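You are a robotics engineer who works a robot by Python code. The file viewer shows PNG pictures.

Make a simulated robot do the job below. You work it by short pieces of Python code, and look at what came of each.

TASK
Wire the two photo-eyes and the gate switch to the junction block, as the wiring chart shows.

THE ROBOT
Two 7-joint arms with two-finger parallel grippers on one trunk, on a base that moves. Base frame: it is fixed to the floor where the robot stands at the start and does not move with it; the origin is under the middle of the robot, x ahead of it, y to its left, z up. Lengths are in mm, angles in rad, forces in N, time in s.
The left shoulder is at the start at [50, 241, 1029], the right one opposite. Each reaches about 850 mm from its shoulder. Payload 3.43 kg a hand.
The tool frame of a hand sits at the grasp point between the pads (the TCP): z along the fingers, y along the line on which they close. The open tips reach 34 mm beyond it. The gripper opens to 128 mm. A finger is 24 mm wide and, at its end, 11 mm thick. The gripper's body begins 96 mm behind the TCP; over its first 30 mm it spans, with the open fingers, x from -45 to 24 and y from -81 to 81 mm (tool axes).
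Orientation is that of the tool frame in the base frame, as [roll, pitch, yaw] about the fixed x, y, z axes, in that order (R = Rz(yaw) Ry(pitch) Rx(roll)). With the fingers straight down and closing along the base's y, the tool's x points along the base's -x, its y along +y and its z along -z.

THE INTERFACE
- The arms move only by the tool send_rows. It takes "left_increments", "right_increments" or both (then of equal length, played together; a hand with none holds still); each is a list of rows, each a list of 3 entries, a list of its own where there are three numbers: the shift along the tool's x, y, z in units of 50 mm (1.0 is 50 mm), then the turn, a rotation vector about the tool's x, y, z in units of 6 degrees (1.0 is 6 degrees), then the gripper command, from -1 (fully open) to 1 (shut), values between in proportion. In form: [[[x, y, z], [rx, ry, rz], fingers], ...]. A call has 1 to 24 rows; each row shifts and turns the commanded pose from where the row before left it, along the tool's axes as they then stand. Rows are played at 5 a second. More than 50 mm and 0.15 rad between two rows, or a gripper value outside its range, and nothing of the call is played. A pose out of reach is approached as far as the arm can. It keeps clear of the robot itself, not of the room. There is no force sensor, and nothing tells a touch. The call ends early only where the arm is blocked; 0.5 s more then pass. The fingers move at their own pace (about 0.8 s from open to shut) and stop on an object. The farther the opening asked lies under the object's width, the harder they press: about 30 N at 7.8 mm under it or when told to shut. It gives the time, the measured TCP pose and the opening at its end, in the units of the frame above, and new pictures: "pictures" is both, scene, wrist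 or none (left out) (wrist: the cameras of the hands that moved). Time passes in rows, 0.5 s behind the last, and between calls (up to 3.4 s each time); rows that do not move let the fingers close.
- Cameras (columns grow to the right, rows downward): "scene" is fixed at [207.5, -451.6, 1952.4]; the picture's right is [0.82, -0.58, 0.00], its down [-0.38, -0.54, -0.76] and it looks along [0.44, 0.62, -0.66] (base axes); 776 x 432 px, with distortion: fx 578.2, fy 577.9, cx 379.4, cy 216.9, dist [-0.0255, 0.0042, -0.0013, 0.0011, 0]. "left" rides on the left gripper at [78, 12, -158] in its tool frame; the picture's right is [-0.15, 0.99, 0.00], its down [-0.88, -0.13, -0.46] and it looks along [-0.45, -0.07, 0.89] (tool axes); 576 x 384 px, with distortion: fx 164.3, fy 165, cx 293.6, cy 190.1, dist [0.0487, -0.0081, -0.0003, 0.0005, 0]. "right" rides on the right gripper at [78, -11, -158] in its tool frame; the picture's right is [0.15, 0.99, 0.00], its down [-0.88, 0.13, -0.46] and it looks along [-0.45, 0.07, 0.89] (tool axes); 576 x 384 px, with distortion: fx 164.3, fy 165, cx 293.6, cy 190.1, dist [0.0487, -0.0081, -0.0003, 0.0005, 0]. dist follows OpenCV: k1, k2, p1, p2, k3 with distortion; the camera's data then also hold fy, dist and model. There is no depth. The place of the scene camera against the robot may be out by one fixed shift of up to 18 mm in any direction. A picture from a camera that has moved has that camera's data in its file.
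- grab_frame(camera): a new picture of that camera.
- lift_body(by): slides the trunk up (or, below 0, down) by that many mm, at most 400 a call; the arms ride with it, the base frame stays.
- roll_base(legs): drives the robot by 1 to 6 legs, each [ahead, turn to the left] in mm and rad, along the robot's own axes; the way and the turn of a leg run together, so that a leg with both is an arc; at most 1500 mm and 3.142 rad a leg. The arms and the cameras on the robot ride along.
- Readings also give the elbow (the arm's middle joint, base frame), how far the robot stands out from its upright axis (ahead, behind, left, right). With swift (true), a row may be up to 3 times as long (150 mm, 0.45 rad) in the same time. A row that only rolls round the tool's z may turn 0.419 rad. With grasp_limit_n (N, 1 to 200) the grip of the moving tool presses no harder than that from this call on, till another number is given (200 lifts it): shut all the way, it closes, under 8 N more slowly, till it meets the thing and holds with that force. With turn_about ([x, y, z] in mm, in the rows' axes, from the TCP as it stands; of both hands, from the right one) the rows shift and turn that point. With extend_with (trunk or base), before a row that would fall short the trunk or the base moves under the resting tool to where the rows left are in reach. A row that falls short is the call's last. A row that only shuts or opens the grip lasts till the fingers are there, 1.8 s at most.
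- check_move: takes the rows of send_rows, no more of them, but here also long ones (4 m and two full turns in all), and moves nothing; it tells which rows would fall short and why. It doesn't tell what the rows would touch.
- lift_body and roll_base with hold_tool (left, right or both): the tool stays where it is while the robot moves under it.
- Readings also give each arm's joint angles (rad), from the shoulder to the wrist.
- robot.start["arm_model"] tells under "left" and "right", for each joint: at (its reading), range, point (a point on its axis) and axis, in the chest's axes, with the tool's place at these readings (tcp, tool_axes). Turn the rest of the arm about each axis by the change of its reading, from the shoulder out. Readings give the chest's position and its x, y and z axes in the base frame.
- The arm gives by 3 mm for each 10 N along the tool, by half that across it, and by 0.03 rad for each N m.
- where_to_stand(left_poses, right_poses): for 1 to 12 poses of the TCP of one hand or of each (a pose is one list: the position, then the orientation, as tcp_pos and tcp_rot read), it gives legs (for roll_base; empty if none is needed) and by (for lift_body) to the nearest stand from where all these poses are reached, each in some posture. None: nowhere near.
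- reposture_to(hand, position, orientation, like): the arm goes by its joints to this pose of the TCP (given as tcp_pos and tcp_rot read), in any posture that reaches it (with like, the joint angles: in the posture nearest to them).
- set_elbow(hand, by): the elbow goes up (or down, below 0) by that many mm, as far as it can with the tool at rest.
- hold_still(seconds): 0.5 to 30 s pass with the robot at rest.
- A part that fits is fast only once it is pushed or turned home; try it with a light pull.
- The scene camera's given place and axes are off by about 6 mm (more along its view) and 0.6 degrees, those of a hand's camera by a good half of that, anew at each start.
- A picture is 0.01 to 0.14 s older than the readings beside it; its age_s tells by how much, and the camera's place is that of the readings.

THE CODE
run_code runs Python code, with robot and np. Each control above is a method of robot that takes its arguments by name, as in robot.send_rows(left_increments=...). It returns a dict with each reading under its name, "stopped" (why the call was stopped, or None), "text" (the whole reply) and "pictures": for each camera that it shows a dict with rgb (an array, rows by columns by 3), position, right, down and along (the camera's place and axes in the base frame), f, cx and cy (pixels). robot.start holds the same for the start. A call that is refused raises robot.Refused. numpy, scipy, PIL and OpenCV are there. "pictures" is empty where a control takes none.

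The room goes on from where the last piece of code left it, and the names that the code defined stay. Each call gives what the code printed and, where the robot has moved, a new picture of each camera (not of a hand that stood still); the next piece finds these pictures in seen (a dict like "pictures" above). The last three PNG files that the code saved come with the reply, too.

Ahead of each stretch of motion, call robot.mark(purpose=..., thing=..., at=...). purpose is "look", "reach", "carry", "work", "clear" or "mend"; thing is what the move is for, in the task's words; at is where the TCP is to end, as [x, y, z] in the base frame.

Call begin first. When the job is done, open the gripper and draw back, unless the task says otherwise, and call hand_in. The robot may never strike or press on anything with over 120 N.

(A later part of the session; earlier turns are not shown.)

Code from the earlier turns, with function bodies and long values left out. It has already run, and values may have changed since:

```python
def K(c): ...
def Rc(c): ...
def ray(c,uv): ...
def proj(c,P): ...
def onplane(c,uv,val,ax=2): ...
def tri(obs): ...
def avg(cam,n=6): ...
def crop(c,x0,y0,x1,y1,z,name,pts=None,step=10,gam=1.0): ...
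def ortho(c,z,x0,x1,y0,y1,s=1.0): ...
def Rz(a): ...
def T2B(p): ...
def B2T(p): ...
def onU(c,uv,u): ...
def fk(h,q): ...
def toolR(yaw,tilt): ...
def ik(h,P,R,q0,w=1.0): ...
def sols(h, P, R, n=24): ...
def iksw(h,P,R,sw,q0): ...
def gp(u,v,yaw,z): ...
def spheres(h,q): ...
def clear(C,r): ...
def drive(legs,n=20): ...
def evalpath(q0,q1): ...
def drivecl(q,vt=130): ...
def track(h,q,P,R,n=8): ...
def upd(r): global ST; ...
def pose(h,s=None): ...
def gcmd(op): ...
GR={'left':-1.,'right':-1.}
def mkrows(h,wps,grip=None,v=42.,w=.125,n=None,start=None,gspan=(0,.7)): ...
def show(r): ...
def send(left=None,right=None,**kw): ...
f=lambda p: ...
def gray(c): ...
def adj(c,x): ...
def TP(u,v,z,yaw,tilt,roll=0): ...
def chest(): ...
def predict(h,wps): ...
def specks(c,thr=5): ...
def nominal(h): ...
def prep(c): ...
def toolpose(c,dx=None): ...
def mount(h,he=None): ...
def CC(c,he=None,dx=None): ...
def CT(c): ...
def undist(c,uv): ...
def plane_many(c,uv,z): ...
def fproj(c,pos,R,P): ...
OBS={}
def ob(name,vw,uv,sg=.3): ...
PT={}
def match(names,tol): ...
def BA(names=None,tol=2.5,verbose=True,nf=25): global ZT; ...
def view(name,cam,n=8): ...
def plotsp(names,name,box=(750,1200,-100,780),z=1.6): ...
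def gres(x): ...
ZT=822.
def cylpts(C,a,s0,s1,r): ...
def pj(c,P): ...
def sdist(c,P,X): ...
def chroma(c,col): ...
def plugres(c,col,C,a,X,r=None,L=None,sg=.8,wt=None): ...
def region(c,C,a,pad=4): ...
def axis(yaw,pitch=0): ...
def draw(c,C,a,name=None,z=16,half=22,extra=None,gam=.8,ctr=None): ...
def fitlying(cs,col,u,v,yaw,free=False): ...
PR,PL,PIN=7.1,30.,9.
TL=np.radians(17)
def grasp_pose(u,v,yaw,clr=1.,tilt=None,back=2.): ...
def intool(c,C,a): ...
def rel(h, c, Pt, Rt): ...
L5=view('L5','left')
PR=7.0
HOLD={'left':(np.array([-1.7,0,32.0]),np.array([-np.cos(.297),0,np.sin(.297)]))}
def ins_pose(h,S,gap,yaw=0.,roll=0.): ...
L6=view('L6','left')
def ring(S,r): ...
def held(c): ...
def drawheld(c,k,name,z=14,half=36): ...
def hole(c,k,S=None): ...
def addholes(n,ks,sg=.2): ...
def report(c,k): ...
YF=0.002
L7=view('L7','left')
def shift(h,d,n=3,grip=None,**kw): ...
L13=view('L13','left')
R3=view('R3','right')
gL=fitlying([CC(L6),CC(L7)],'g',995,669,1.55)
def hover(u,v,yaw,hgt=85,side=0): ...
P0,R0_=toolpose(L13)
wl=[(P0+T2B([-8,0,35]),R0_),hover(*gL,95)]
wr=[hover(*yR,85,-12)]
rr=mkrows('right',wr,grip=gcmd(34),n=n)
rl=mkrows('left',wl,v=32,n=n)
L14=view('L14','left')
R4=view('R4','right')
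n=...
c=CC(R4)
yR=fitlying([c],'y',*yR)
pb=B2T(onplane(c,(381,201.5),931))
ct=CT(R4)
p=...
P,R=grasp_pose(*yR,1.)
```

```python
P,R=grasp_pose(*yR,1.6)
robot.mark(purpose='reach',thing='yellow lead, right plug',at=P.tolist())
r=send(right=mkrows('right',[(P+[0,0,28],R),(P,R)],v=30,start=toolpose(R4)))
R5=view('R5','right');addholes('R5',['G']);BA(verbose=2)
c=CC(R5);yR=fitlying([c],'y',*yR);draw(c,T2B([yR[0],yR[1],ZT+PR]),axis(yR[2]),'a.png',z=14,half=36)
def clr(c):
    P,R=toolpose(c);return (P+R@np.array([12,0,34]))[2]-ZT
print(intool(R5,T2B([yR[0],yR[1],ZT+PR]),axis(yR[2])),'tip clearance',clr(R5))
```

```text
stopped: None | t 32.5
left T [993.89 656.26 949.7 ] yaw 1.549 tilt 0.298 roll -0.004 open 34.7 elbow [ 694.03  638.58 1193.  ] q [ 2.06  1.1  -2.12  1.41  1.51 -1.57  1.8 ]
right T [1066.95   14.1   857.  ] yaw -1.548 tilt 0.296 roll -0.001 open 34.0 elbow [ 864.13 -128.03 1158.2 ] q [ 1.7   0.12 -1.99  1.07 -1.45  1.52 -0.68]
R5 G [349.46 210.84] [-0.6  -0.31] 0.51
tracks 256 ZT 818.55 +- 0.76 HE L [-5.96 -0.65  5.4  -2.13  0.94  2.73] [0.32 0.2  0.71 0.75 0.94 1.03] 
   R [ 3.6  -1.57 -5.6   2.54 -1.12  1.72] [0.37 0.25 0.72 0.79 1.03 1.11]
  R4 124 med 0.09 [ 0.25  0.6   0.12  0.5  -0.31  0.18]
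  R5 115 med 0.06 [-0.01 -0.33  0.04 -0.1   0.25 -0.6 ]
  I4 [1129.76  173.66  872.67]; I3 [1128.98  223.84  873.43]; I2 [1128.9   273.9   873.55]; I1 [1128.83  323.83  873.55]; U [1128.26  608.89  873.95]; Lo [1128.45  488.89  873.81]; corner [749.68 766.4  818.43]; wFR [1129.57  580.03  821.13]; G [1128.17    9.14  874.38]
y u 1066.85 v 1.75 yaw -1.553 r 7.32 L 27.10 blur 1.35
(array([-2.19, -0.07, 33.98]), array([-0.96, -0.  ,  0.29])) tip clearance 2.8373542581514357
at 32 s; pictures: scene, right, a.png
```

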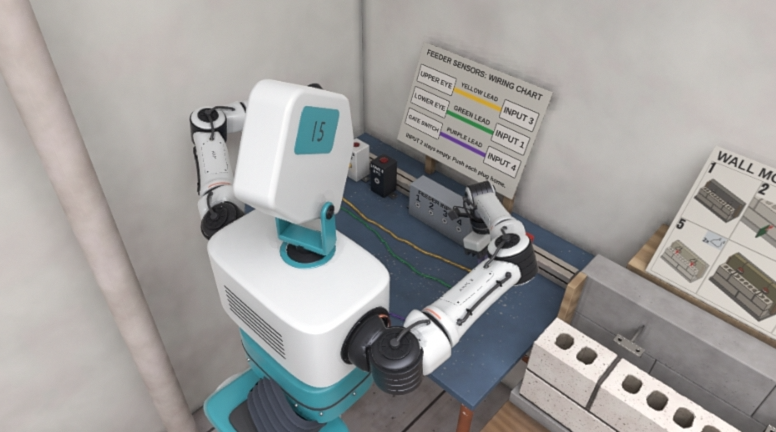

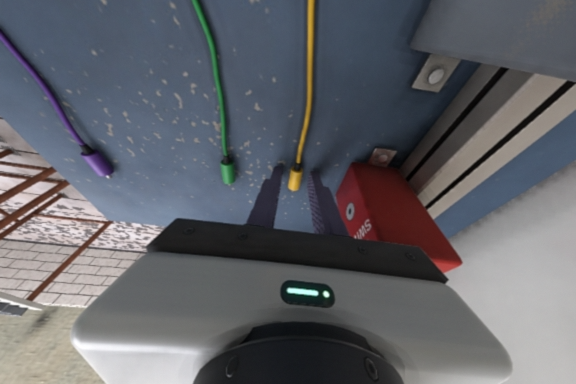

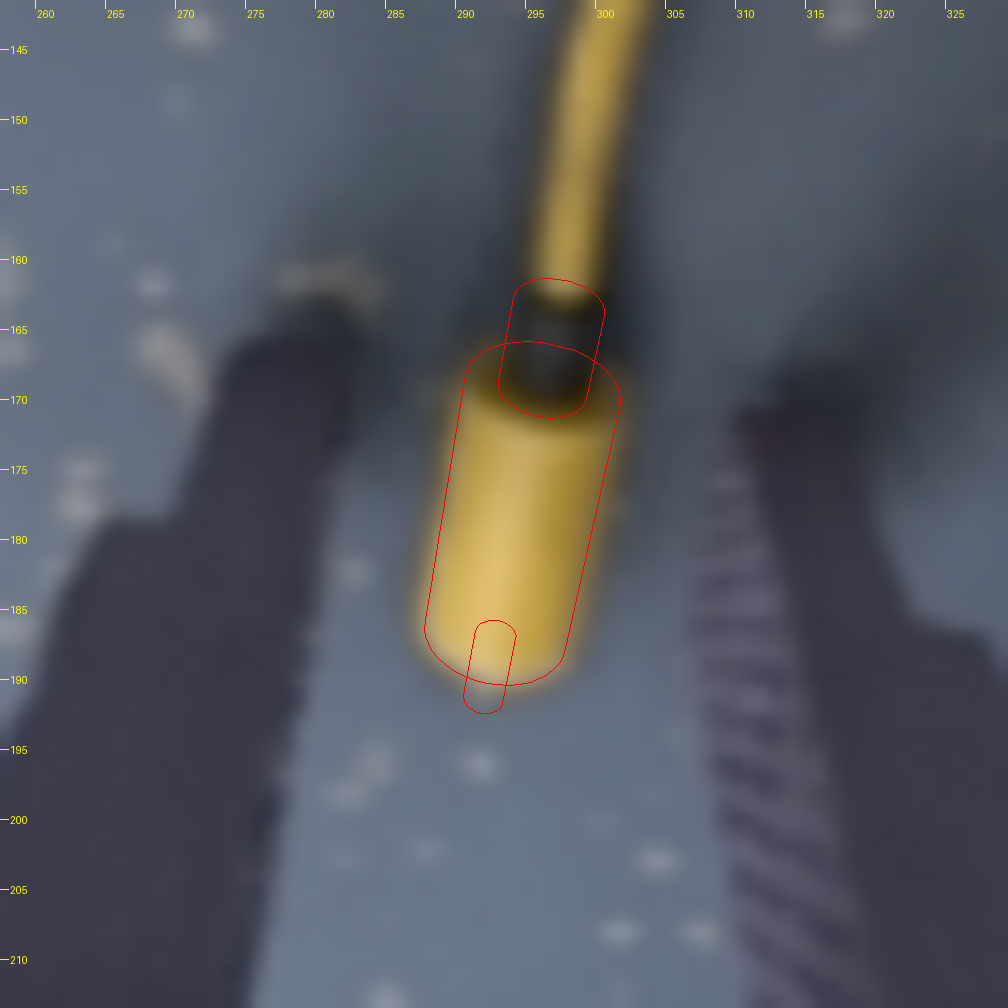

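```python
def grip_now(h,c,pl,thing):
    P,R=grasp_pose(*pl,1.0);P0,R0_=toolpose(c)
    robot.mark(purpose='reach',thing=thing+' (grip)',at=P.tolist())
    rows=mkrows(h,[(P,R)],start=(P0,R0_),n=1)+[[[0,0,0],[0,0,0],1.0]]
    return send(**{h:rows})
r=grip_now('right',R5,yR,'yellow lead, right plug')
R6=view('R6','right');addholes('R6',['G']);BA(verbose=2)
def sethold(h,c,pl):
    C,a=intool(c,T2B([pl[0],pl[1],ZT+PR]),axis(pl[2]));print('plug in tool',C,a*1000,'clearance',clr(c));C[1]=0;a[1]=0;HOLD[h]=(C,a/np.linalg.norm(a))
yR=fitlying([CC(R4),CC(R5)],'y',*yR);sethold('right',R6,yR)
C,a=held(R6);draw(CC(R6),C,a,'a.png',z=18,half=28)
for ro in(0,.1,.17):
    w=[ins_pose('right',PT['I3'],14,YF,ro),ins_pose('right',PT['I3'],-19,YF,ro)];predict('right',w)
    print(ro,robot.check_move(right_increments=mkrows('right',w))['text'])
```

```text
stopped: None | t 33.3
left T [993.72 656.39 949.7 ] yaw 1.549 tilt 0.298 roll -0.004 open 34.7 elbow [ 694.03  638.58 1193.  ] q [ 2.06  1.1  -2.12  1.41  1.51 -1.57  1.8 ]
right T [1065.99   13.36  855.2 ] yaw -1.548 tilt 0.296 roll -0.002 open 13.4 elbow [ 865.82 -128.25 1157.7 ] q [ 1.7   0.12 -1.99  1.07 -1.45  1.52 -0.68]
R6 G [349.89 211.79] [-0.93  0.15] 0.58
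tracks 276 ZT 818.56 +- 0.76 HE L [-5.94 -0.63  5.32 -2.1   0.96  2.87] [0.32 0.2  0.7  0.75 0.94 1.03] 
   R [ 3.62 -1.54 -5.71  2.6  -0.67  2.17] [0.36 0.24 0.71 0.76 1.   1.08]
  R5 130 med 0.06 [-0.16 -0.64 -0.02 -0.47  0.45 -0.69]
  R6 129 med 0.06 [ 0.33  0.73  0.03  0.69 -0.42  0.02]
  I4 [1129.7   173.53  872.68]; I3 [1128.91  223.73  873.46]; I2 [1128.85  273.79  873.58]; I1 [1128.79  323.74  873.57]; U [1128.26  608.87  873.98]; Lo [1128.43  488.84  873.84]; corner [749.68 766.38 818.51]; wFR [1129.58  580.01  821.12]; G [1128.15    8.68  873.98]
y u 1066.65 v 1.43 yaw -1.550 r 7.36 L 26.83 blur 1.35
plug in tool [-2.81  0.18 32.62] [-956.51   -1.98  291.68] clearance 1.358863895428044
  pred [ 1.72 -0.19 -1.84  0.93 -1.54  1.29 -2.  ] 0.0 elbow [ 853.65  -30.63 1167.2 ]
  pred [ 1.67 -0.29 -1.83  0.65 -1.52  1.3  -2.18] 0.0 elbow [ 846.41   -2.97 1152.29]
0 every row is in reach
  pred [ 1.72 -0.1  -1.82  1.04 -1.55  1.21 -1.96] 0.0 elbow [ 860.07  -59.82 1167.08]
  pred [ 1.68 -0.17 -1.8   0.81 -1.52  1.22 -2.12] 0.0 elbow [ 856.57  -36.53 1154.79]
0.1 every row is in reach
  pred [ 1.71 -0.03 -1.8   1.11 -1.55  1.15 -1.94] 0.0 elbow [ 862.95  -79.15 1165.13]
  pred [ 1.67 -0.1  -1.78  0.9  -1.52  1.16 -2.09] 0.0 elbow [ 861.11  -57.62 1153.92]
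0.17 every row is in reach
at 33 s; pictures: scene, right, a.png
```

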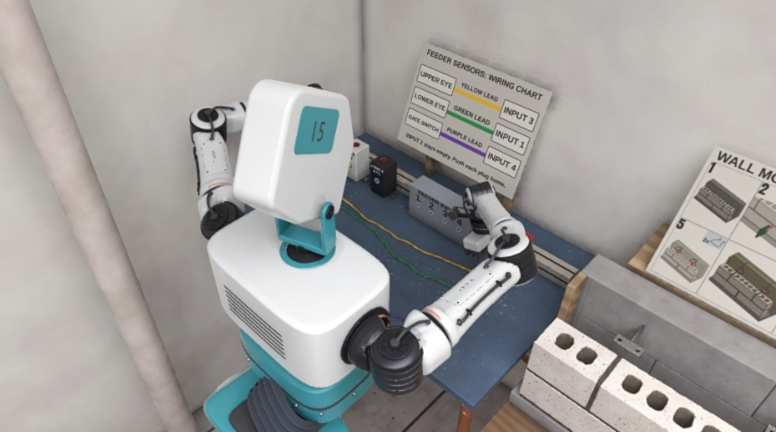

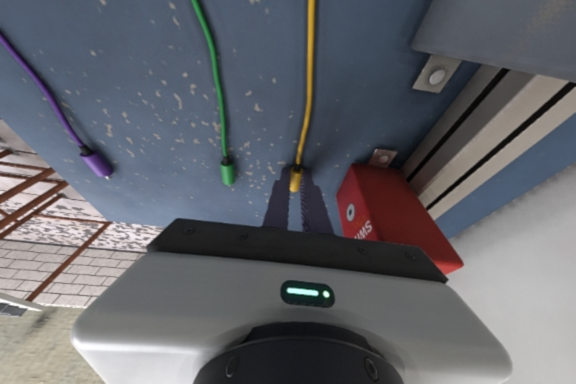

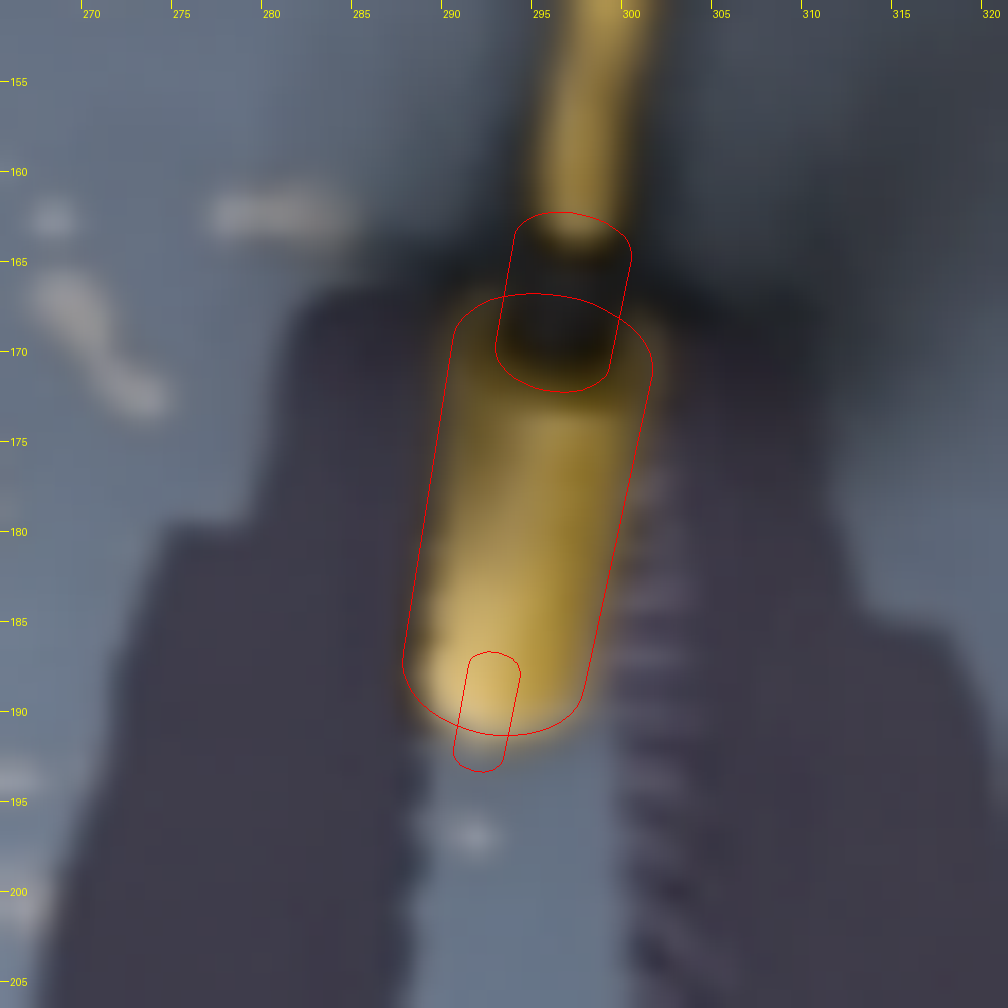

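```python
RO=.08
P,R=ins_pose('right',PT['I3'],12,YF,RO);P0,R0_=toolpose(R6)
w=[(P0+T2B([-6,6,35]),TP(0,0,0,-1.3,TL)[1]),TP(1052,110,925,-.5,TL,RO/2),(P+T2B([-10,-12,4]),TP(0,0,0,-.04,TL,RO)[1]),(P,R)]
robot.mark(purpose='carry',thing='yellow lead, right plug to INPUT 3',at=P.tolist())
rows=mkrows('right',w,start=(P0,R0_),v=28);print(len(rows))
r=send(right=rows)
R7=view('R7','right');BA(verbose=False,tol=3);addholes('R7',['I1','I2','I3','I4','G']);BA(verbose=2);report(R7,'I3');drawheld(R7,'I3','a.png',z=18,half=28)
```

```text
14
stopped: None | t 36.6
left T [993.88 656.16 949.8 ] yaw 1.549 tilt 0.298 roll -0.004 open 34.7 elbow [ 693.73  637.52 1194.8 ] q [ 2.06  1.1  -2.12  1.41  1.51 -1.56  1.8 ]
right T [1080.97  222.07  901.7 ] yaw -0.027 tilt 0.295 roll 0.084 open 13.4 elbow [ 859.32  -52.07 1163.1 ] q [ 1.7  -0.12 -1.81  1.   -1.56  1.23 -1.97]
R7 I1 [357.61 203.04] [0.12 0.02] 0.74
R7 I2 [324.6 201. ] [-0.55  0.14] 0.73
R7 I3 [290.92 198.44] [-0.55 -0.14] 0.68
R7 I4 [255.97 196.33] [-0.04  0.12] 0.8
R7 G [118.3  187.41] [-0.15 -0.3 ] 0.78
tracks 304 ZT 818.89 +- 0.73 HE L [-5.99 -0.47  5.01 -1.66  0.92  4.32] [0.3  0.17 0.68 0.67 0.83 0.7 ] 
   R [ 3.6  -1.45 -6.05  3.58 -0.69  2.11] [0.31 0.18 0.68 0.57 0.78 0.7 ]
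  R6 130 med 0.06 [ 0.5   0.82 -0.2   0.78 -0.5   0.11]
  R7 107 med 0.09 [ 0.4  -1.26  0.65 -1.6  -0.42 -1.28]
  I4 [1128.35  173.67  873.76]; I3 [1128.31  223.44  873.67]; I2 [1128.37  273.44  873.79]; I1 [1128.22  323.73  873.94]; U [1128.18  608.79  874.29]; Lo [1128.17  488.76  874.16]; corner [749.86 766.84 818.79]; wFR [1129.44  579.89  821.5 ]; G [1128.62    8.13  873.46]
tip - socket (u,v,z): [-10.5    0.09  -2.33] axis [999.99  -2.99   1.49]
at 37 s; pictures: scene, right, a.png
```

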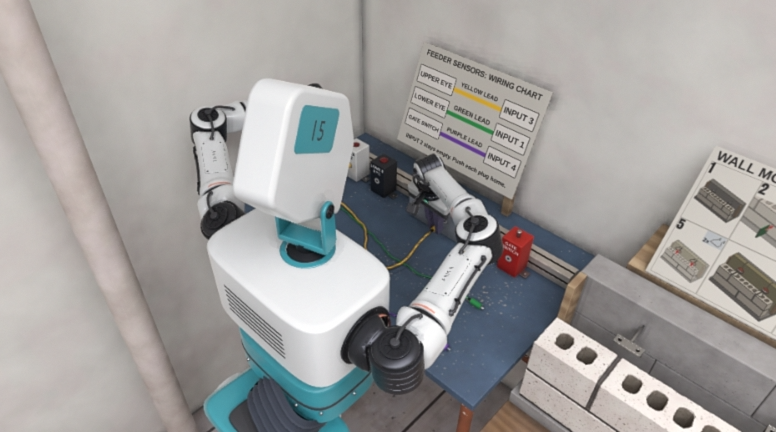

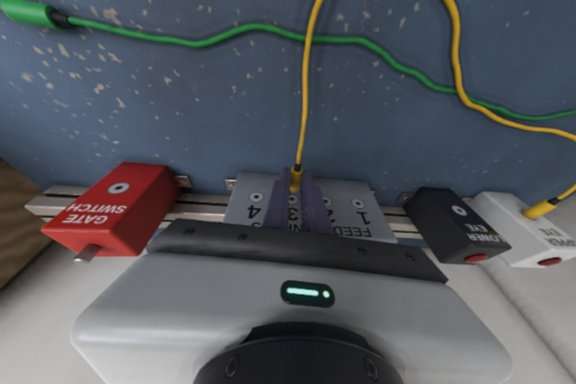

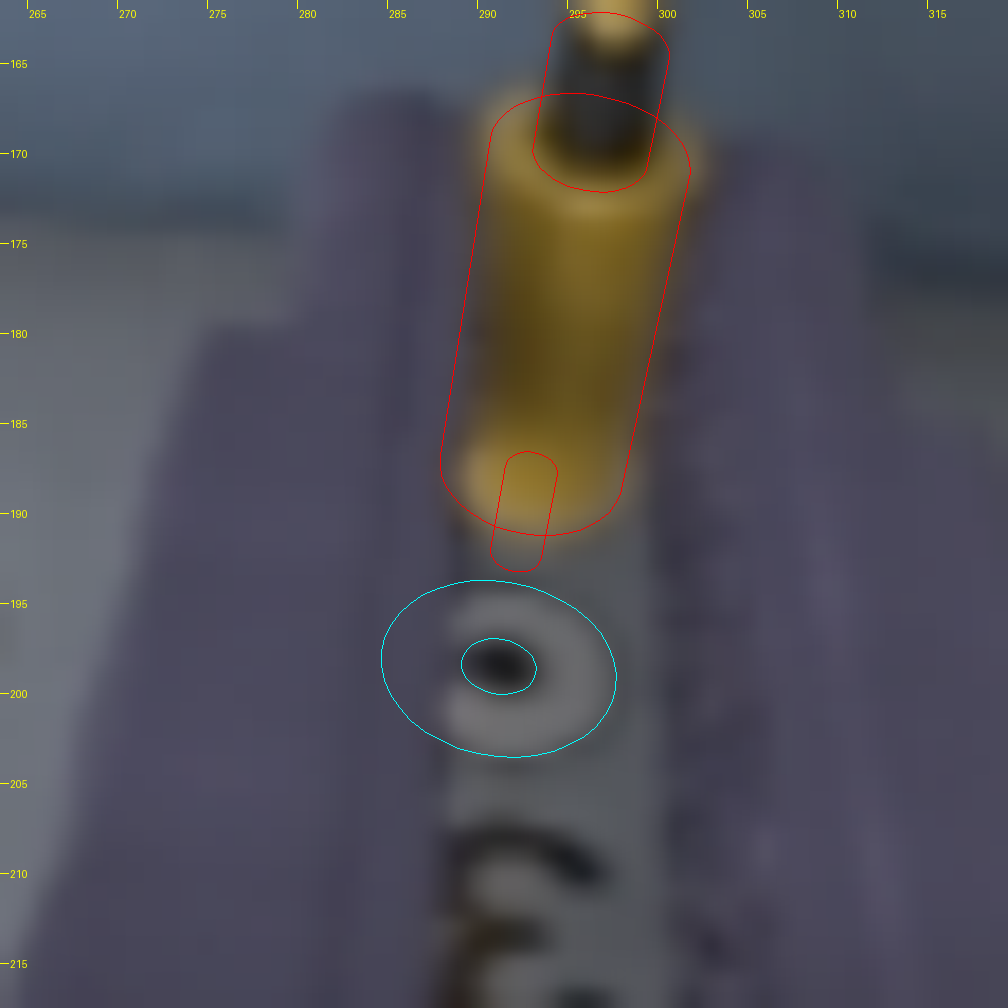

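```python
ob('I3','R7',(291.25,198.45),.25);OBS['I2'].pop('R7');BA(verbose=False)
yR=fitlying([CC(R4),CC(R5)],'y',*yR);sethold('right',R6,yR);report(R7,'I3')
def to_mouth(h,c,k,ro,gap=1.5,thing=''):
    P,R=ins_pose(h,PT[k],gap,YF,ro)
    robot.mark(purpose='carry',thing=thing,at=P.tolist())
    return send(**{h:mkrows(h,[(P-3*axis(0),R),(P,R)],start=toolpose(c),v=5,n=3)})
r=to_mouth('right',R7,'I3',RO,thing='yellow lead, right plug into INPUT 3')
R8=view('R8','right');BA(verbose=False,tol=3);addholes('R8',['I1','I4','G','Lo']);BA(verbose=2);report(R8,'I3');drawheld(R8,'I3','a.png',z=18,half=28)
```

```text
y u 1066.72 v 1.70 yaw -1.551 r 7.35 L 26.79 blur 1.35
plug in tool [-2.75  0.08 32.05] [-956.53   -2.48  291.62] clearance 0.8363332132259984
tip - socket (u,v,z): [-10.64  -0.18  -1.87] axis [999.99  -3.01   1.5 ]
stopped: None | t 37.5
left T [993.89 656.26 949.6 ] yaw 1.549 tilt 0.298 roll -0.004 open 34.7 elbow [ 693.73  637.52 1194.8 ] q [ 2.06  1.1  -2.12  1.41  1.51 -1.56  1.8 ]
right T [1090.96  221.58  904.2 ] yaw -0.019 tilt 0.295 roll 0.083 open 13.4 elbow [ 856.87  -47.33 1163.7 ] q [ 1.7  -0.14 -1.8   0.94 -1.55  1.23 -2.02]
R8 I1 [359.34 197.99] [-0.12 -0.02] 0.74
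R8 I4 [255.85 190.15] [-0.05  0.04] 0.81
R8 G [113.57 179.28] [-0.09 -0.02] 0.79
R8 Lo [462.12 205.92] [ 0.01 -0.05] 0.59
tracks 336 ZT 819.09 +- 0.72 HE L [-6.01 -0.44  4.88 -1.63  0.82  4.4 ] [0.29 0.17 0.67 0.65 0.79 0.65] 
   R [ 3.6  -1.44 -6.2   3.92 -0.72  2.22] [0.3  0.17 0.67 0.51 0.72 0.63]
  R7 136 med 0.07 [ 0.43 -1.1   0.68 -1.25 -0.08 -1.02]
  R8 125 med 0.06 [ 0.21 -0.9  -0.08 -1.02 -0.49 -0.82]
  I4 [1128.8   173.69  873.49]; I3 [1128.13  223.72  873.99]; I2 [1128.15  273.8   874.1 ]; I1 [1128.16  323.75  874.11]; U [1128.13  608.81  874.46]; Lo [1128.09  488.79  874.33]; corner [749.85 766.85 818.95]; wFR [1129.37  579.9   821.72]; G [1128.58    8.23  873.61]
tip - socket (u,v,z): [-0.84  0.1  -0.06] axis [999.98   5.47  -0.43]
at 38 s; pictures: scene, right, a.png
```

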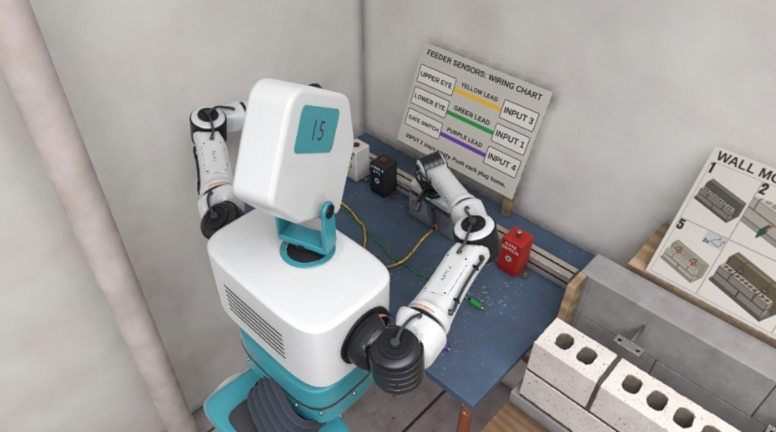

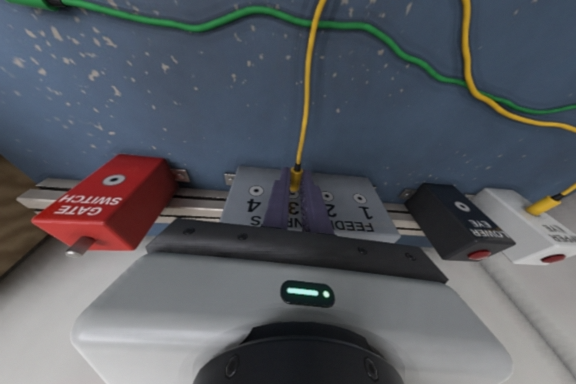

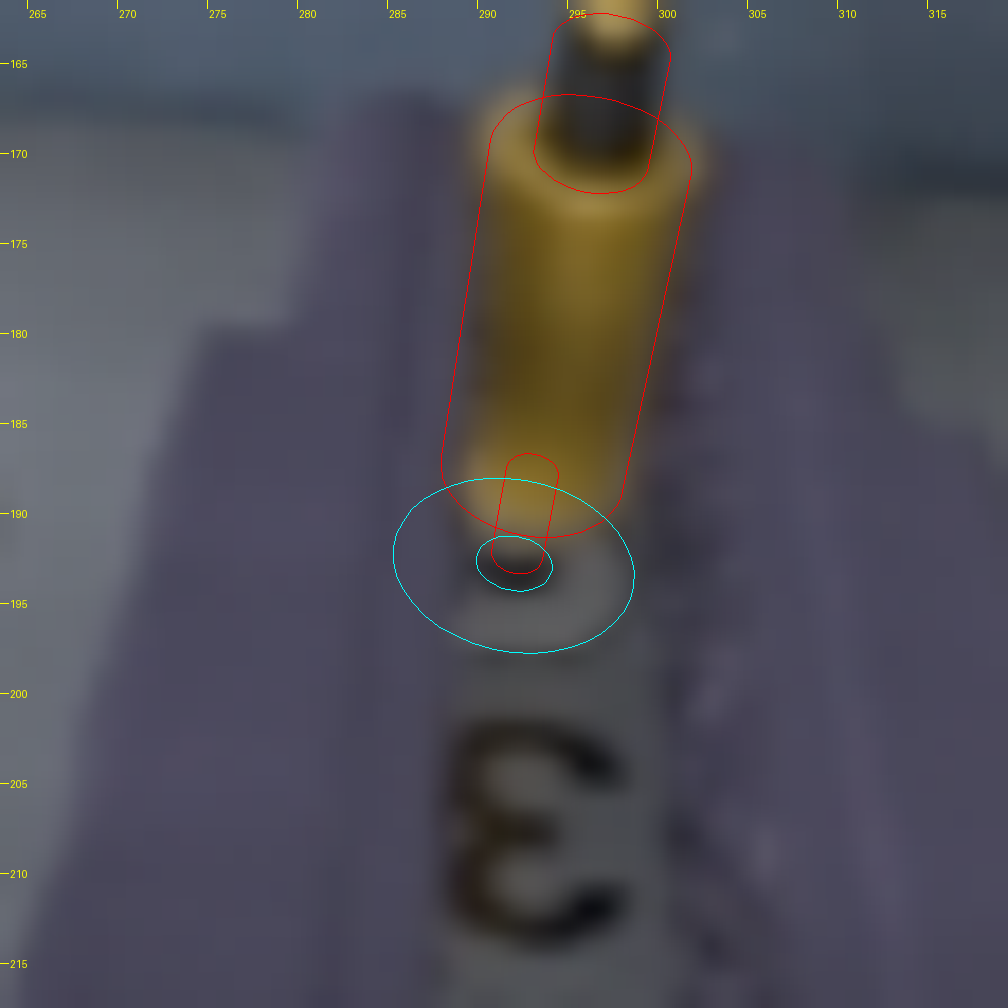

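```python
CMD={}
def push(h,c,k,ro,thing,depth=17.5):
    P1,R=ins_pose(h,PT[k],-1.0,YF,ro);P,_=ins_pose(h,PT[k],-depth,YF,ro)
    robot.mark(purpose='work',thing=thing,at=ins_pose(h,PT[k],-10.3,YF,ro)[0].tolist())
    rows=mkrows(h,[(P1,R)],start=toolpose(c),n=1)+[[(R.T@(P-P1)/4/50).tolist(),[0,0,0],1.0]]*4
    CMD[h]=depth;return send(**{h:rows})
def check(name,h,k,hs,img='a.png'):
    c=view(name,h);BA(verbose=False,tol=3,nf=6);addholes(name,hs);BA(verbose=2);report(c,k);drawheld(c,k,img,z=18,half=28);return c
r=push('right',R8,'I3',RO,'push the yellow plug home in INPUT 3')
R9=check('R9','right','I3',['I1','I4','G','Lo'])
```

```text
stopped: None | t 38.9
left T [993.15 656.09 950.3 ] yaw 1.549 tilt 0.298 roll -0.004 open 34.7 elbow [ 693.73  637.52 1194.8 ] q [ 2.06  1.1  -2.12  1.41  1.51 -1.56  1.8 ]
right T [1104.75  221.28  903.4 ] yaw -0.016 tilt 0.274 roll 0.073 open 13.4 elbow [ 852.85  -28.95 1153.9 ] q [ 1.67 -0.2  -1.79  0.79 -1.52  1.26 -2.13]
R9 I1 [363.3  193.11] [0.09 0.07] 0.74
R9 I4 [255.35 183.65] [-0.02 -0.08] 0.77
R9 G [107.42 170.57] [-0.11 -0.04] 0.73
R9 Lo [471.1  202.35] [0.11 0.03] 0.53
tracks 343 ZT 819.12 +- 0.71 HE L [-6.02 -0.44  4.87 -1.57  0.84  4.43] [0.28 0.16 0.67 0.64 0.77 0.63] 
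   R [ 3.55 -1.41 -6.17  4.02 -0.61  2.26] [0.29 0.16 0.66 0.47 0.68 0.59]
  R8 132 med 0.06 [ 0.19 -0.96 -0.03 -0.89 -0.6  -0.75]
  R9 122 med 0.07 [ 0.01  0.28 -0.34 -0.33  0.28 -0.13]
  I4 [1128.57  173.68  873.72]; I3 [1128.13  223.66  874.03]; I2 [1128.16  273.74  874.13]; I1 [1128.16  323.74  874.16]; U [1128.14  608.79  874.49]; Lo [1128.09  488.79  874.39]; corner [749.91 766.79 818.96]; wFR [1129.4   579.9   821.71]; G [1128.53    8.23  873.68]
tip - socket (u,v,z): [11.3   0.49 -1.15] axis [999.75   4.8  -21.85]
at 39 s; pictures: scene, right, a.png
```

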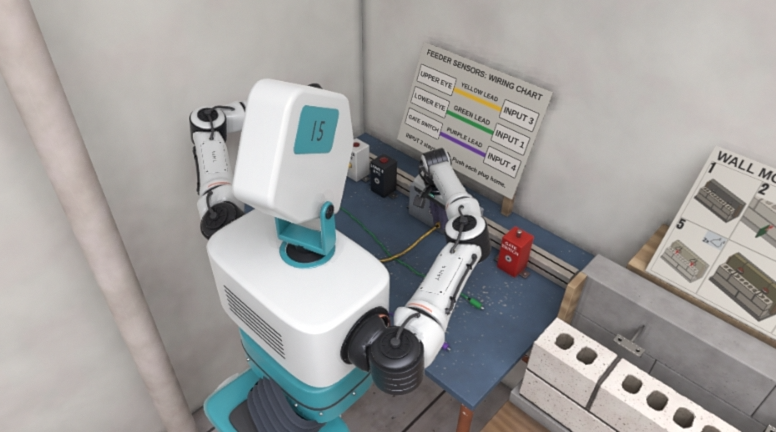

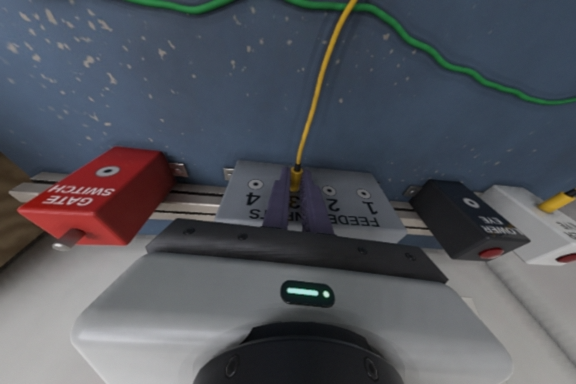

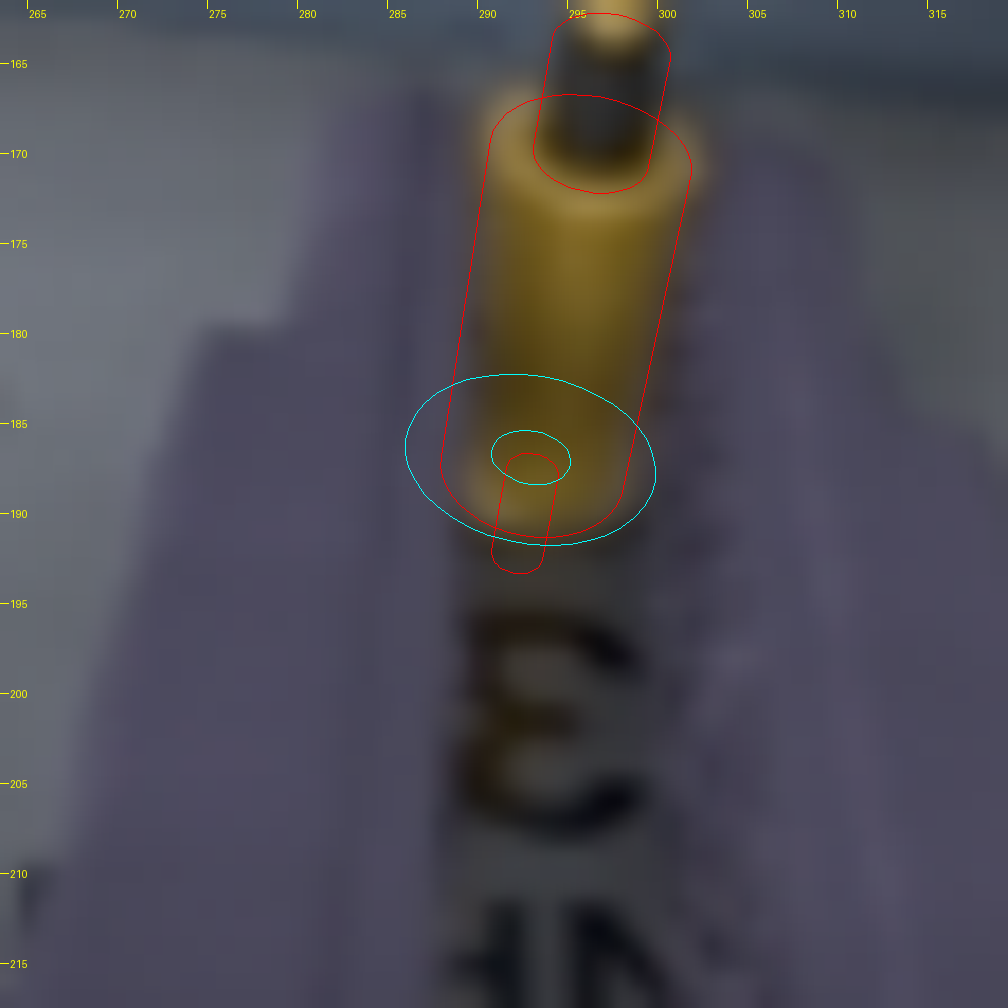

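```python
def depth_of(c,k):
    C,a=held(c);return B2T(C+a*(PL/2+PIN)-PT[k])[0]
def pull(h,c,k,thing,by=3.0):
    d=depth_of(c,k);robot.mark(purpose='work',thing=thing,at=toolpose(c)[0].tolist())
    return send(**{h:shift(h,-(CMD[h]-d+by)*axis(YF),3)})
r=pull('right',R9,'I3','light pull on the yellow plug in INPUT 3')
R10=check('R10','right','I3',['I1','I4','G','Lo'])
L15=view('L15','left');BA(verbose=False);gL=fitlying([CC(L15)],'g',*gL);crop(L15,120,0,480,250,3,'b.png',step=20)
```

```text
stopped: None | t 39.8
left T [993.44 656.04 949.7 ] yaw 1.549 tilt 0.298 roll -0.002 open 34.7 elbow [ 696.58  639.11 1190.8 ] q [ 2.06  1.1  -2.12  1.41  1.51 -1.56  1.8 ]
right T [1103.92  221.75  903.1 ] yaw -0.020 tilt 0.295 roll 0.076 open 13.4 elbow [ 858.69  -37.8  1156.7 ] q [ 1.68 -0.17 -1.8   0.85 -1.55  1.24 -2.08]
R10 I1 [363.26 192.91] [0.05 0.04] 0.75
R10 I4 [255.34 183.82] [-0.03 -0.03] 0.8
R10 G [106.68 171.18] [-0.18  0.01] 0.78
R10 Lo [470.59 201.76] [-0.   -0.01] 0.57
tracks 346 ZT 819.17 +- 0.71 HE L [-6.03 -0.43  4.84 -1.5   0.78  4.44] [0.28 0.16 0.67 0.63 0.75 0.61] 
   R [ 3.53 -1.42 -6.2   4.01 -0.55  2.18] [0.29 0.16 0.66 0.45 0.66 0.57]
  R9 124 med 0.06 [ 0.02  0.29 -0.32 -0.34  0.29 -0.24]
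  R10 125 med 0.07 [-0.03 -0.03 -0.2  -0.18  0.12  0.5 ]
  I4 [1128.52  173.68  873.8 ]; I3 [1128.12  223.65  874.09]; I2 [1128.17  273.73  874.19]; I1 [1128.16  323.74  874.23]; U [1128.13  608.79  874.54]; Lo [1128.09  488.79  874.43]; corner [749.92 766.83 818.98]; wFR [1129.4   579.9   821.77]; G [1128.48    8.27  873.78]
tip - socket (u,v,z): [11.37  0.47 -1.05] axis [999.99   4.36  -0.16]
g u 994.04 v 668.38 yaw 1.556 r 6.97 L 28.18 blur 1.32
at 40 s; pictures: scene, a.png, b.png
```

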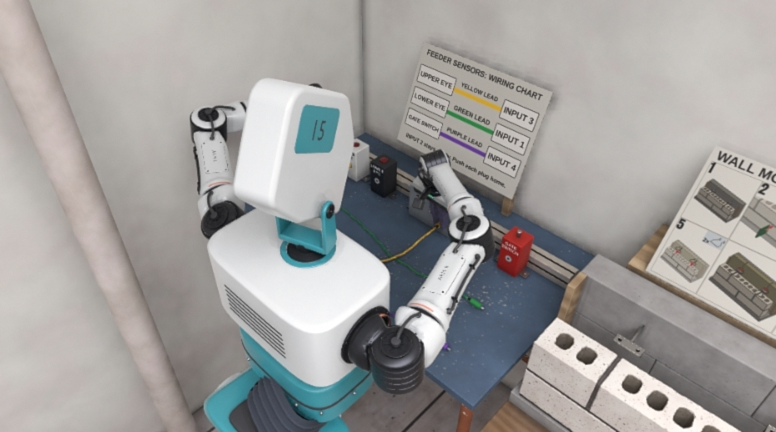

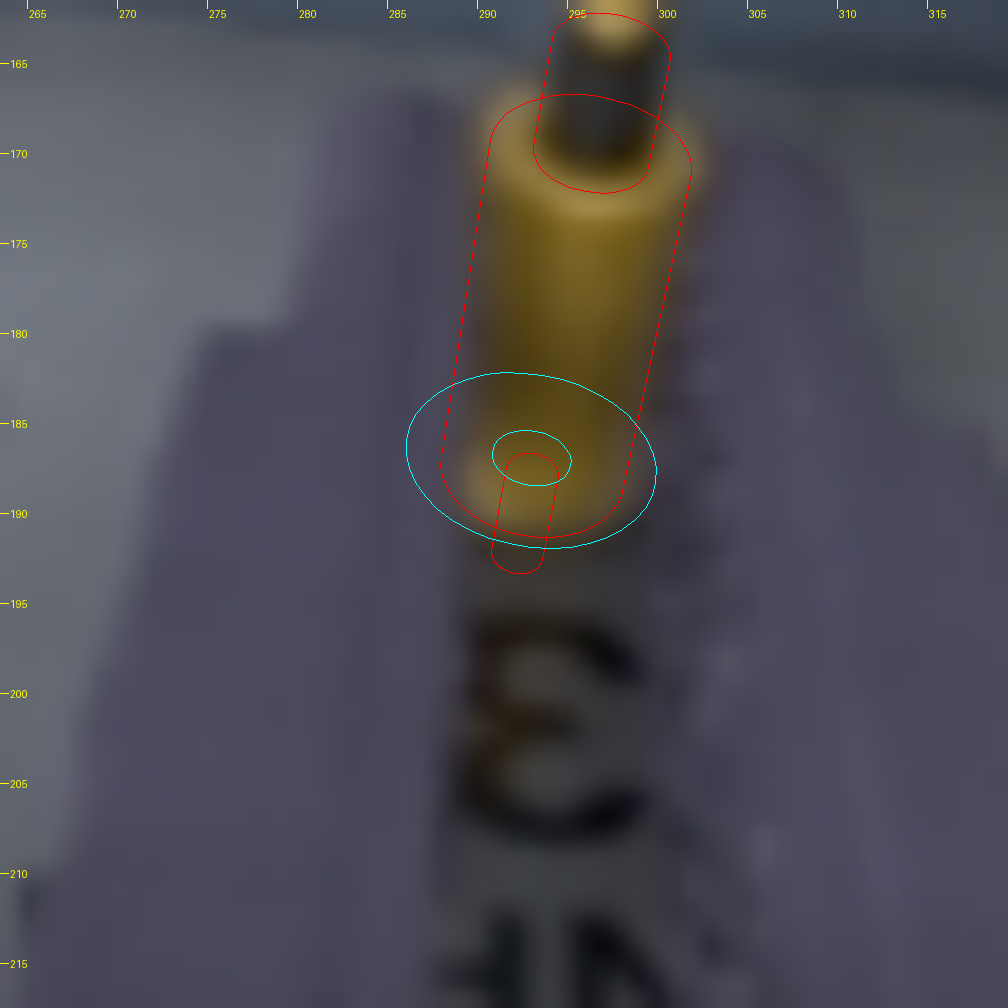

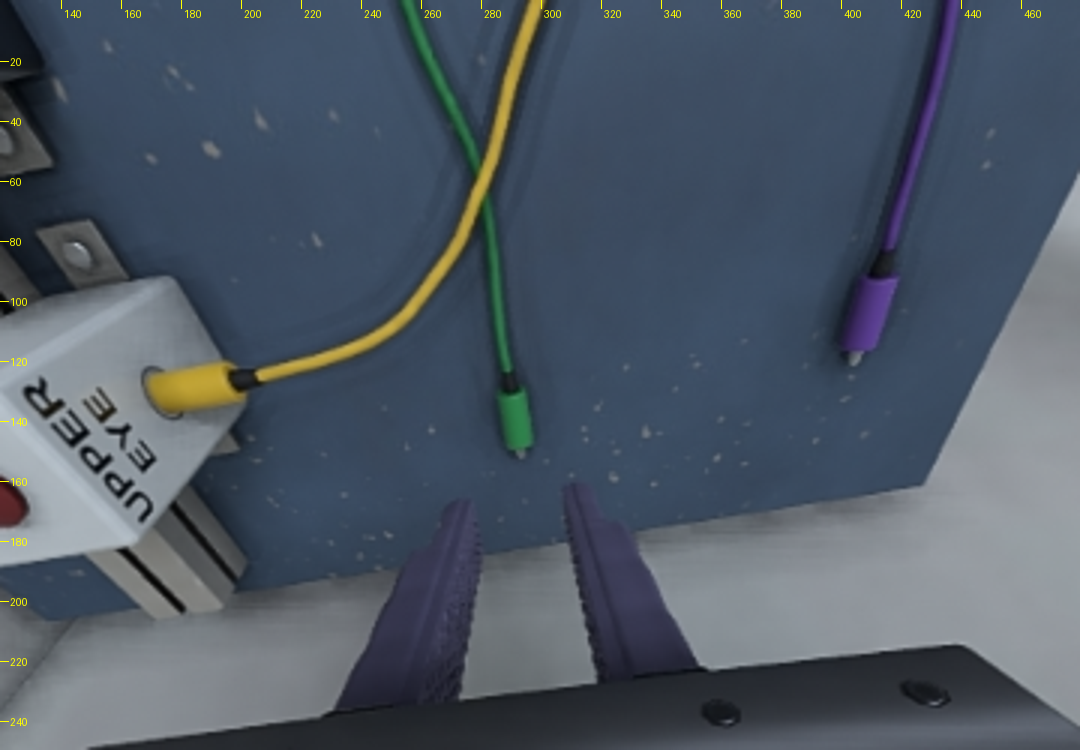

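```python
def release(h,c,thing):
    P0,R0_=toolpose(c);robot.mark(purpose='clear',thing=thing,at=(P0+[0,0,35]).tolist())
    return send(**{h:[[[0,0,0],[0,0,0],gcmd(34)]]})
def both(wl,wr,sl=None,sr=None,vl=32,vr=32):
    rl=mkrows('left',wl,v=vl,start=sl);rr=mkrows('right',wr,v=vr,start=sr)
    t=robot.check_move(left_increments=rl+[[[0,0,0],[0,0,0],rl[-1][2]]]*max(0,len(rr)-len(rl)),right_increments=rr+[[[0,0,0],[0,0,0],rr[-1][2]]]*max(0,len(rl)-len(rr)))['text'];print(len(rl),len(rr),t)
    assert t=='every row is in reach'
    return send(left=rl,right=rr)
r=release('right',R10,'yellow plug in INPUT 3')
P0,R0_=pose('right')
wr=[(P0+T2B([-8,-3,35]),R0_),hover(981,25,-1.6,100)]
P,R=grasp_pose(*gL,1.3);wl=[(P+[0,0,28],R),(P,R)]
robot.mark(purpose='reach',thing='green lead, left plug (left hand); right hand draws back above the green right plug',at=P.tolist())
r=both(wl,wr,sl=toolpose(L15),vl=20)
L16=view('L16','left');R11=view('R11','right');BA(verbose=False,tol=3,nf=6);BA(verbose=2)
c=CC(L16);gL=fitlying([c],'g',*gL);draw(c,T2B([gL[0],gL[1],ZT+PR]),axis(gL[2]),'a.png',z=14,half=36)
print(intool(L16,T2B([gL[0],gL[1],ZT+PR]),axis(gL[2])),'tip clearance',clr(L16))
```

```text
stopped: None | t 40.6
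left T [992.9  655.33 949.7 ] yaw 1.549 tilt 0.298 roll -0.004 open 34.7 elbow [ 696.16  639.6  1192.9 ] q [ 2.06  1.1  -2.12  1.41  1.51 -1.56  1.8 ]
right T [1101.88  221.73  904.1 ] yaw -0.020 tilt 0.295 roll 0.076 open 34.6 elbow [ 857.53  -42.26 1159.7 ] q [ 1.68 -0.17 -1.8   0.87 -1.55  1.24 -2.07]
6 15 every row is in reach
stopped: None | t 44.1
left T [992.95 656.13 856.7 ] yaw 1.558 tilt 0.294 roll 0.005 open 34.7 elbow [ 706.67  635.45 1161.8 ] q [ 1.85  1.09 -2.13  1.4   1.47 -1.37  1.87]
right T [978.78  36.97 956.7 ] yaw -1.601 tilt 0.296 roll 0.001 open 34.6 elbow [ 847.1  -157.45 1236.3 ] q [ 1.93  0.21 -1.9   1.47 -1.29  1.66 -0.38]
tracks 362 ZT 819.16 +- 0.70 HE L [-6.03 -0.44  4.8  -1.53  0.78  4.47] [0.27 0.15 0.66 0.58 0.69 0.58] 
   R [ 3.52 -1.41 -6.25  4.   -0.31  2.23] [0.28 0.15 0.65 0.43 0.63 0.54]
  L16 58 med 0.10 [ 0.18  0.02  0.1  -0.19 -0.71 -0.04]
  R11 149 med 0.10 [ 0.31  0.12  0.01 -0.12 -0.15  0.93]
  I4 [1128.54  173.65  873.71]; I3 [1128.07  223.65  874.08]; I2 [1128.11  273.73  874.18]; I1 [1128.12  323.73  874.21]; U [1128.09  608.8   874.57]; Lo [1128.07  488.79  874.43]; corner [749.86 766.81 819.07]; wFR [1129.37  579.93  821.76]; G [1128.47    8.19  873.71]
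g u 993.95 v 668.84 yaw 1.556 r 6.94 L 28.72 blur 1.48
(array([-2.95, -0.28, 33.13]), array([-0.96, -0.  ,  0.29])) tip clearance 1.8389843539558797
at 44 s; pictures: scene, right, left, a.png
```

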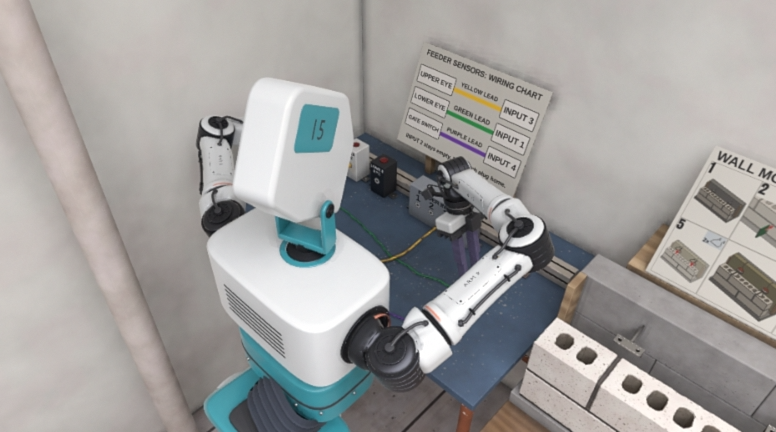

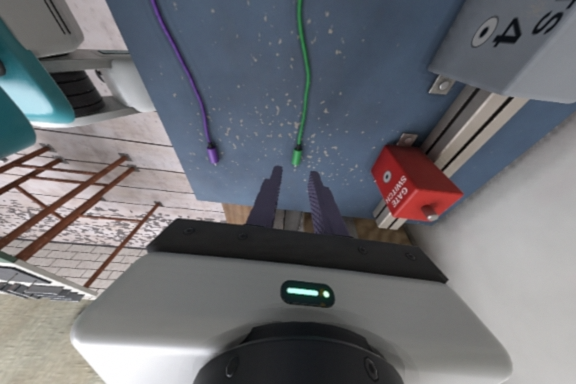

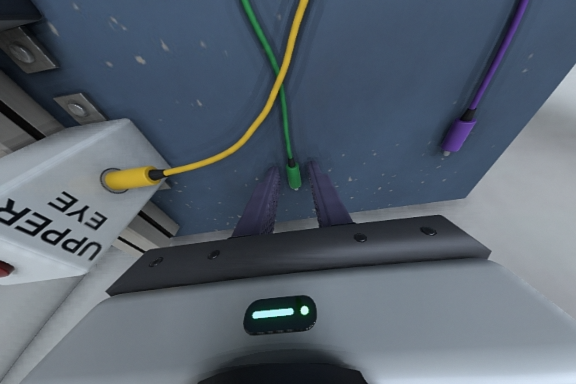

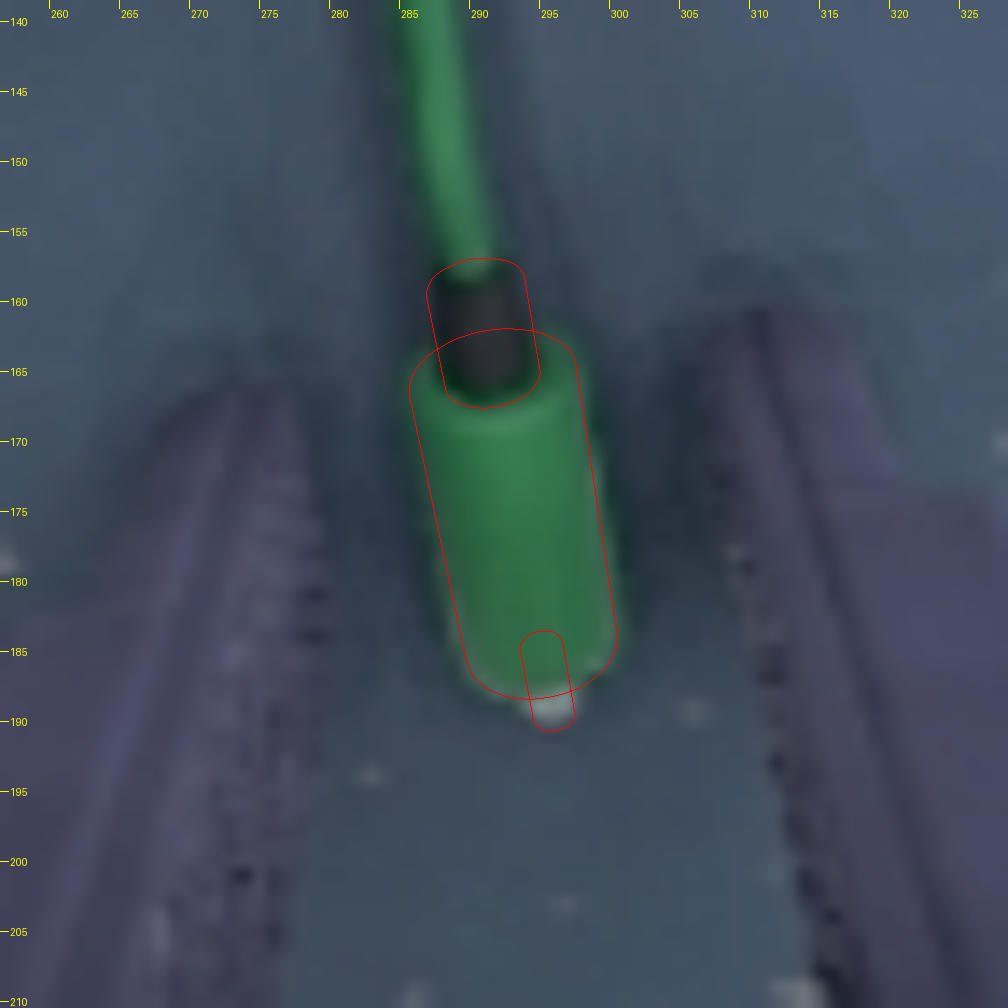

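```python
print(clr(L5),clr(R6))
CL={'left':max(1.0,clr(L5)),'right':max(1.0,clr(R6))}
def grip_now(h,c,pl,thing):
    P,R=grasp_pose(*pl,CL[h]);P0,R0_=toolpose(c)
    robot.mark(purpose='reach',thing=thing+' (grip)',at=P.tolist())
    rows=(mkrows(h,[(P,R)],start=(P0,R0_),n=1) if np.linalg.norm(P-P0)>.8 else [])+[[[0,0,0],[0,0,0],1.0]]
    return send(**{h:rows})
r=grip_now('left',L16,gL,'green lead, left plug')
L17=view('L17','left');BA(verbose=2)
gL=fitlying([CC(L15),CC(L16)],'g',*gL);sethold('left',L17,gL)
C,a=held(L17);draw(CC(L17),C,a,'a.png',z=18,half=28)
```

```text
0.4433672829788975 0.5739324463187359
stopped: None | t 44.9
left T [992.59 656.91 857.8 ] yaw 1.550 tilt 0.300 roll -0.003 open 13.2 elbow [ 706.89  639.28 1163.1 ] q [ 1.85  1.1  -2.13  1.41  1.45 -1.36  1.87]
right T [978.7   37.09 956.7 ] yaw -1.599 tilt 0.296 roll -0.001 open 34.6 elbow [ 847.1  -157.45 1236.3 ] q [ 1.93  0.21 -1.9   1.47 -1.29  1.66 -0.38]
tracks 364 ZT 819.20 +- 0.70 HE L [-6.03 -0.46  4.79 -1.51  0.71  4.39] [0.27 0.15 0.66 0.56 0.66 0.58] 
   R [ 3.51 -1.4  -6.26  3.99 -0.32  2.21] [0.28 0.15 0.65 0.43 0.63 0.53]
  R11 149 med 0.10 [ 0.32  0.12  0.02 -0.12 -0.15  0.93]
  L17 61 med 0.09 [ 0.19  0.39 -0.31  0.35 -0.49  0.6 ]
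  I4 [1128.55  173.65  873.74]; I3 [1128.06  223.65  874.12]; I2 [1128.1   273.73  874.23]; I1 [1128.11  323.72  874.25]; U [1128.07  608.77  874.62]; Lo [1128.06  488.76  874.46]; corner [749.85 766.75 819.12]; wFR [1129.36  579.9   821.82]; G [1128.47    8.21  873.75]
g u 993.95 v 668.61 yaw 1.556 r 6.97 L 28.16 blur 1.38
plug in tool [-1.61 -0.05 32.96] [-955.12    6.27  296.16] clearance 1.978873788594342
at 45 s; pictures: scene, left, a.png
```

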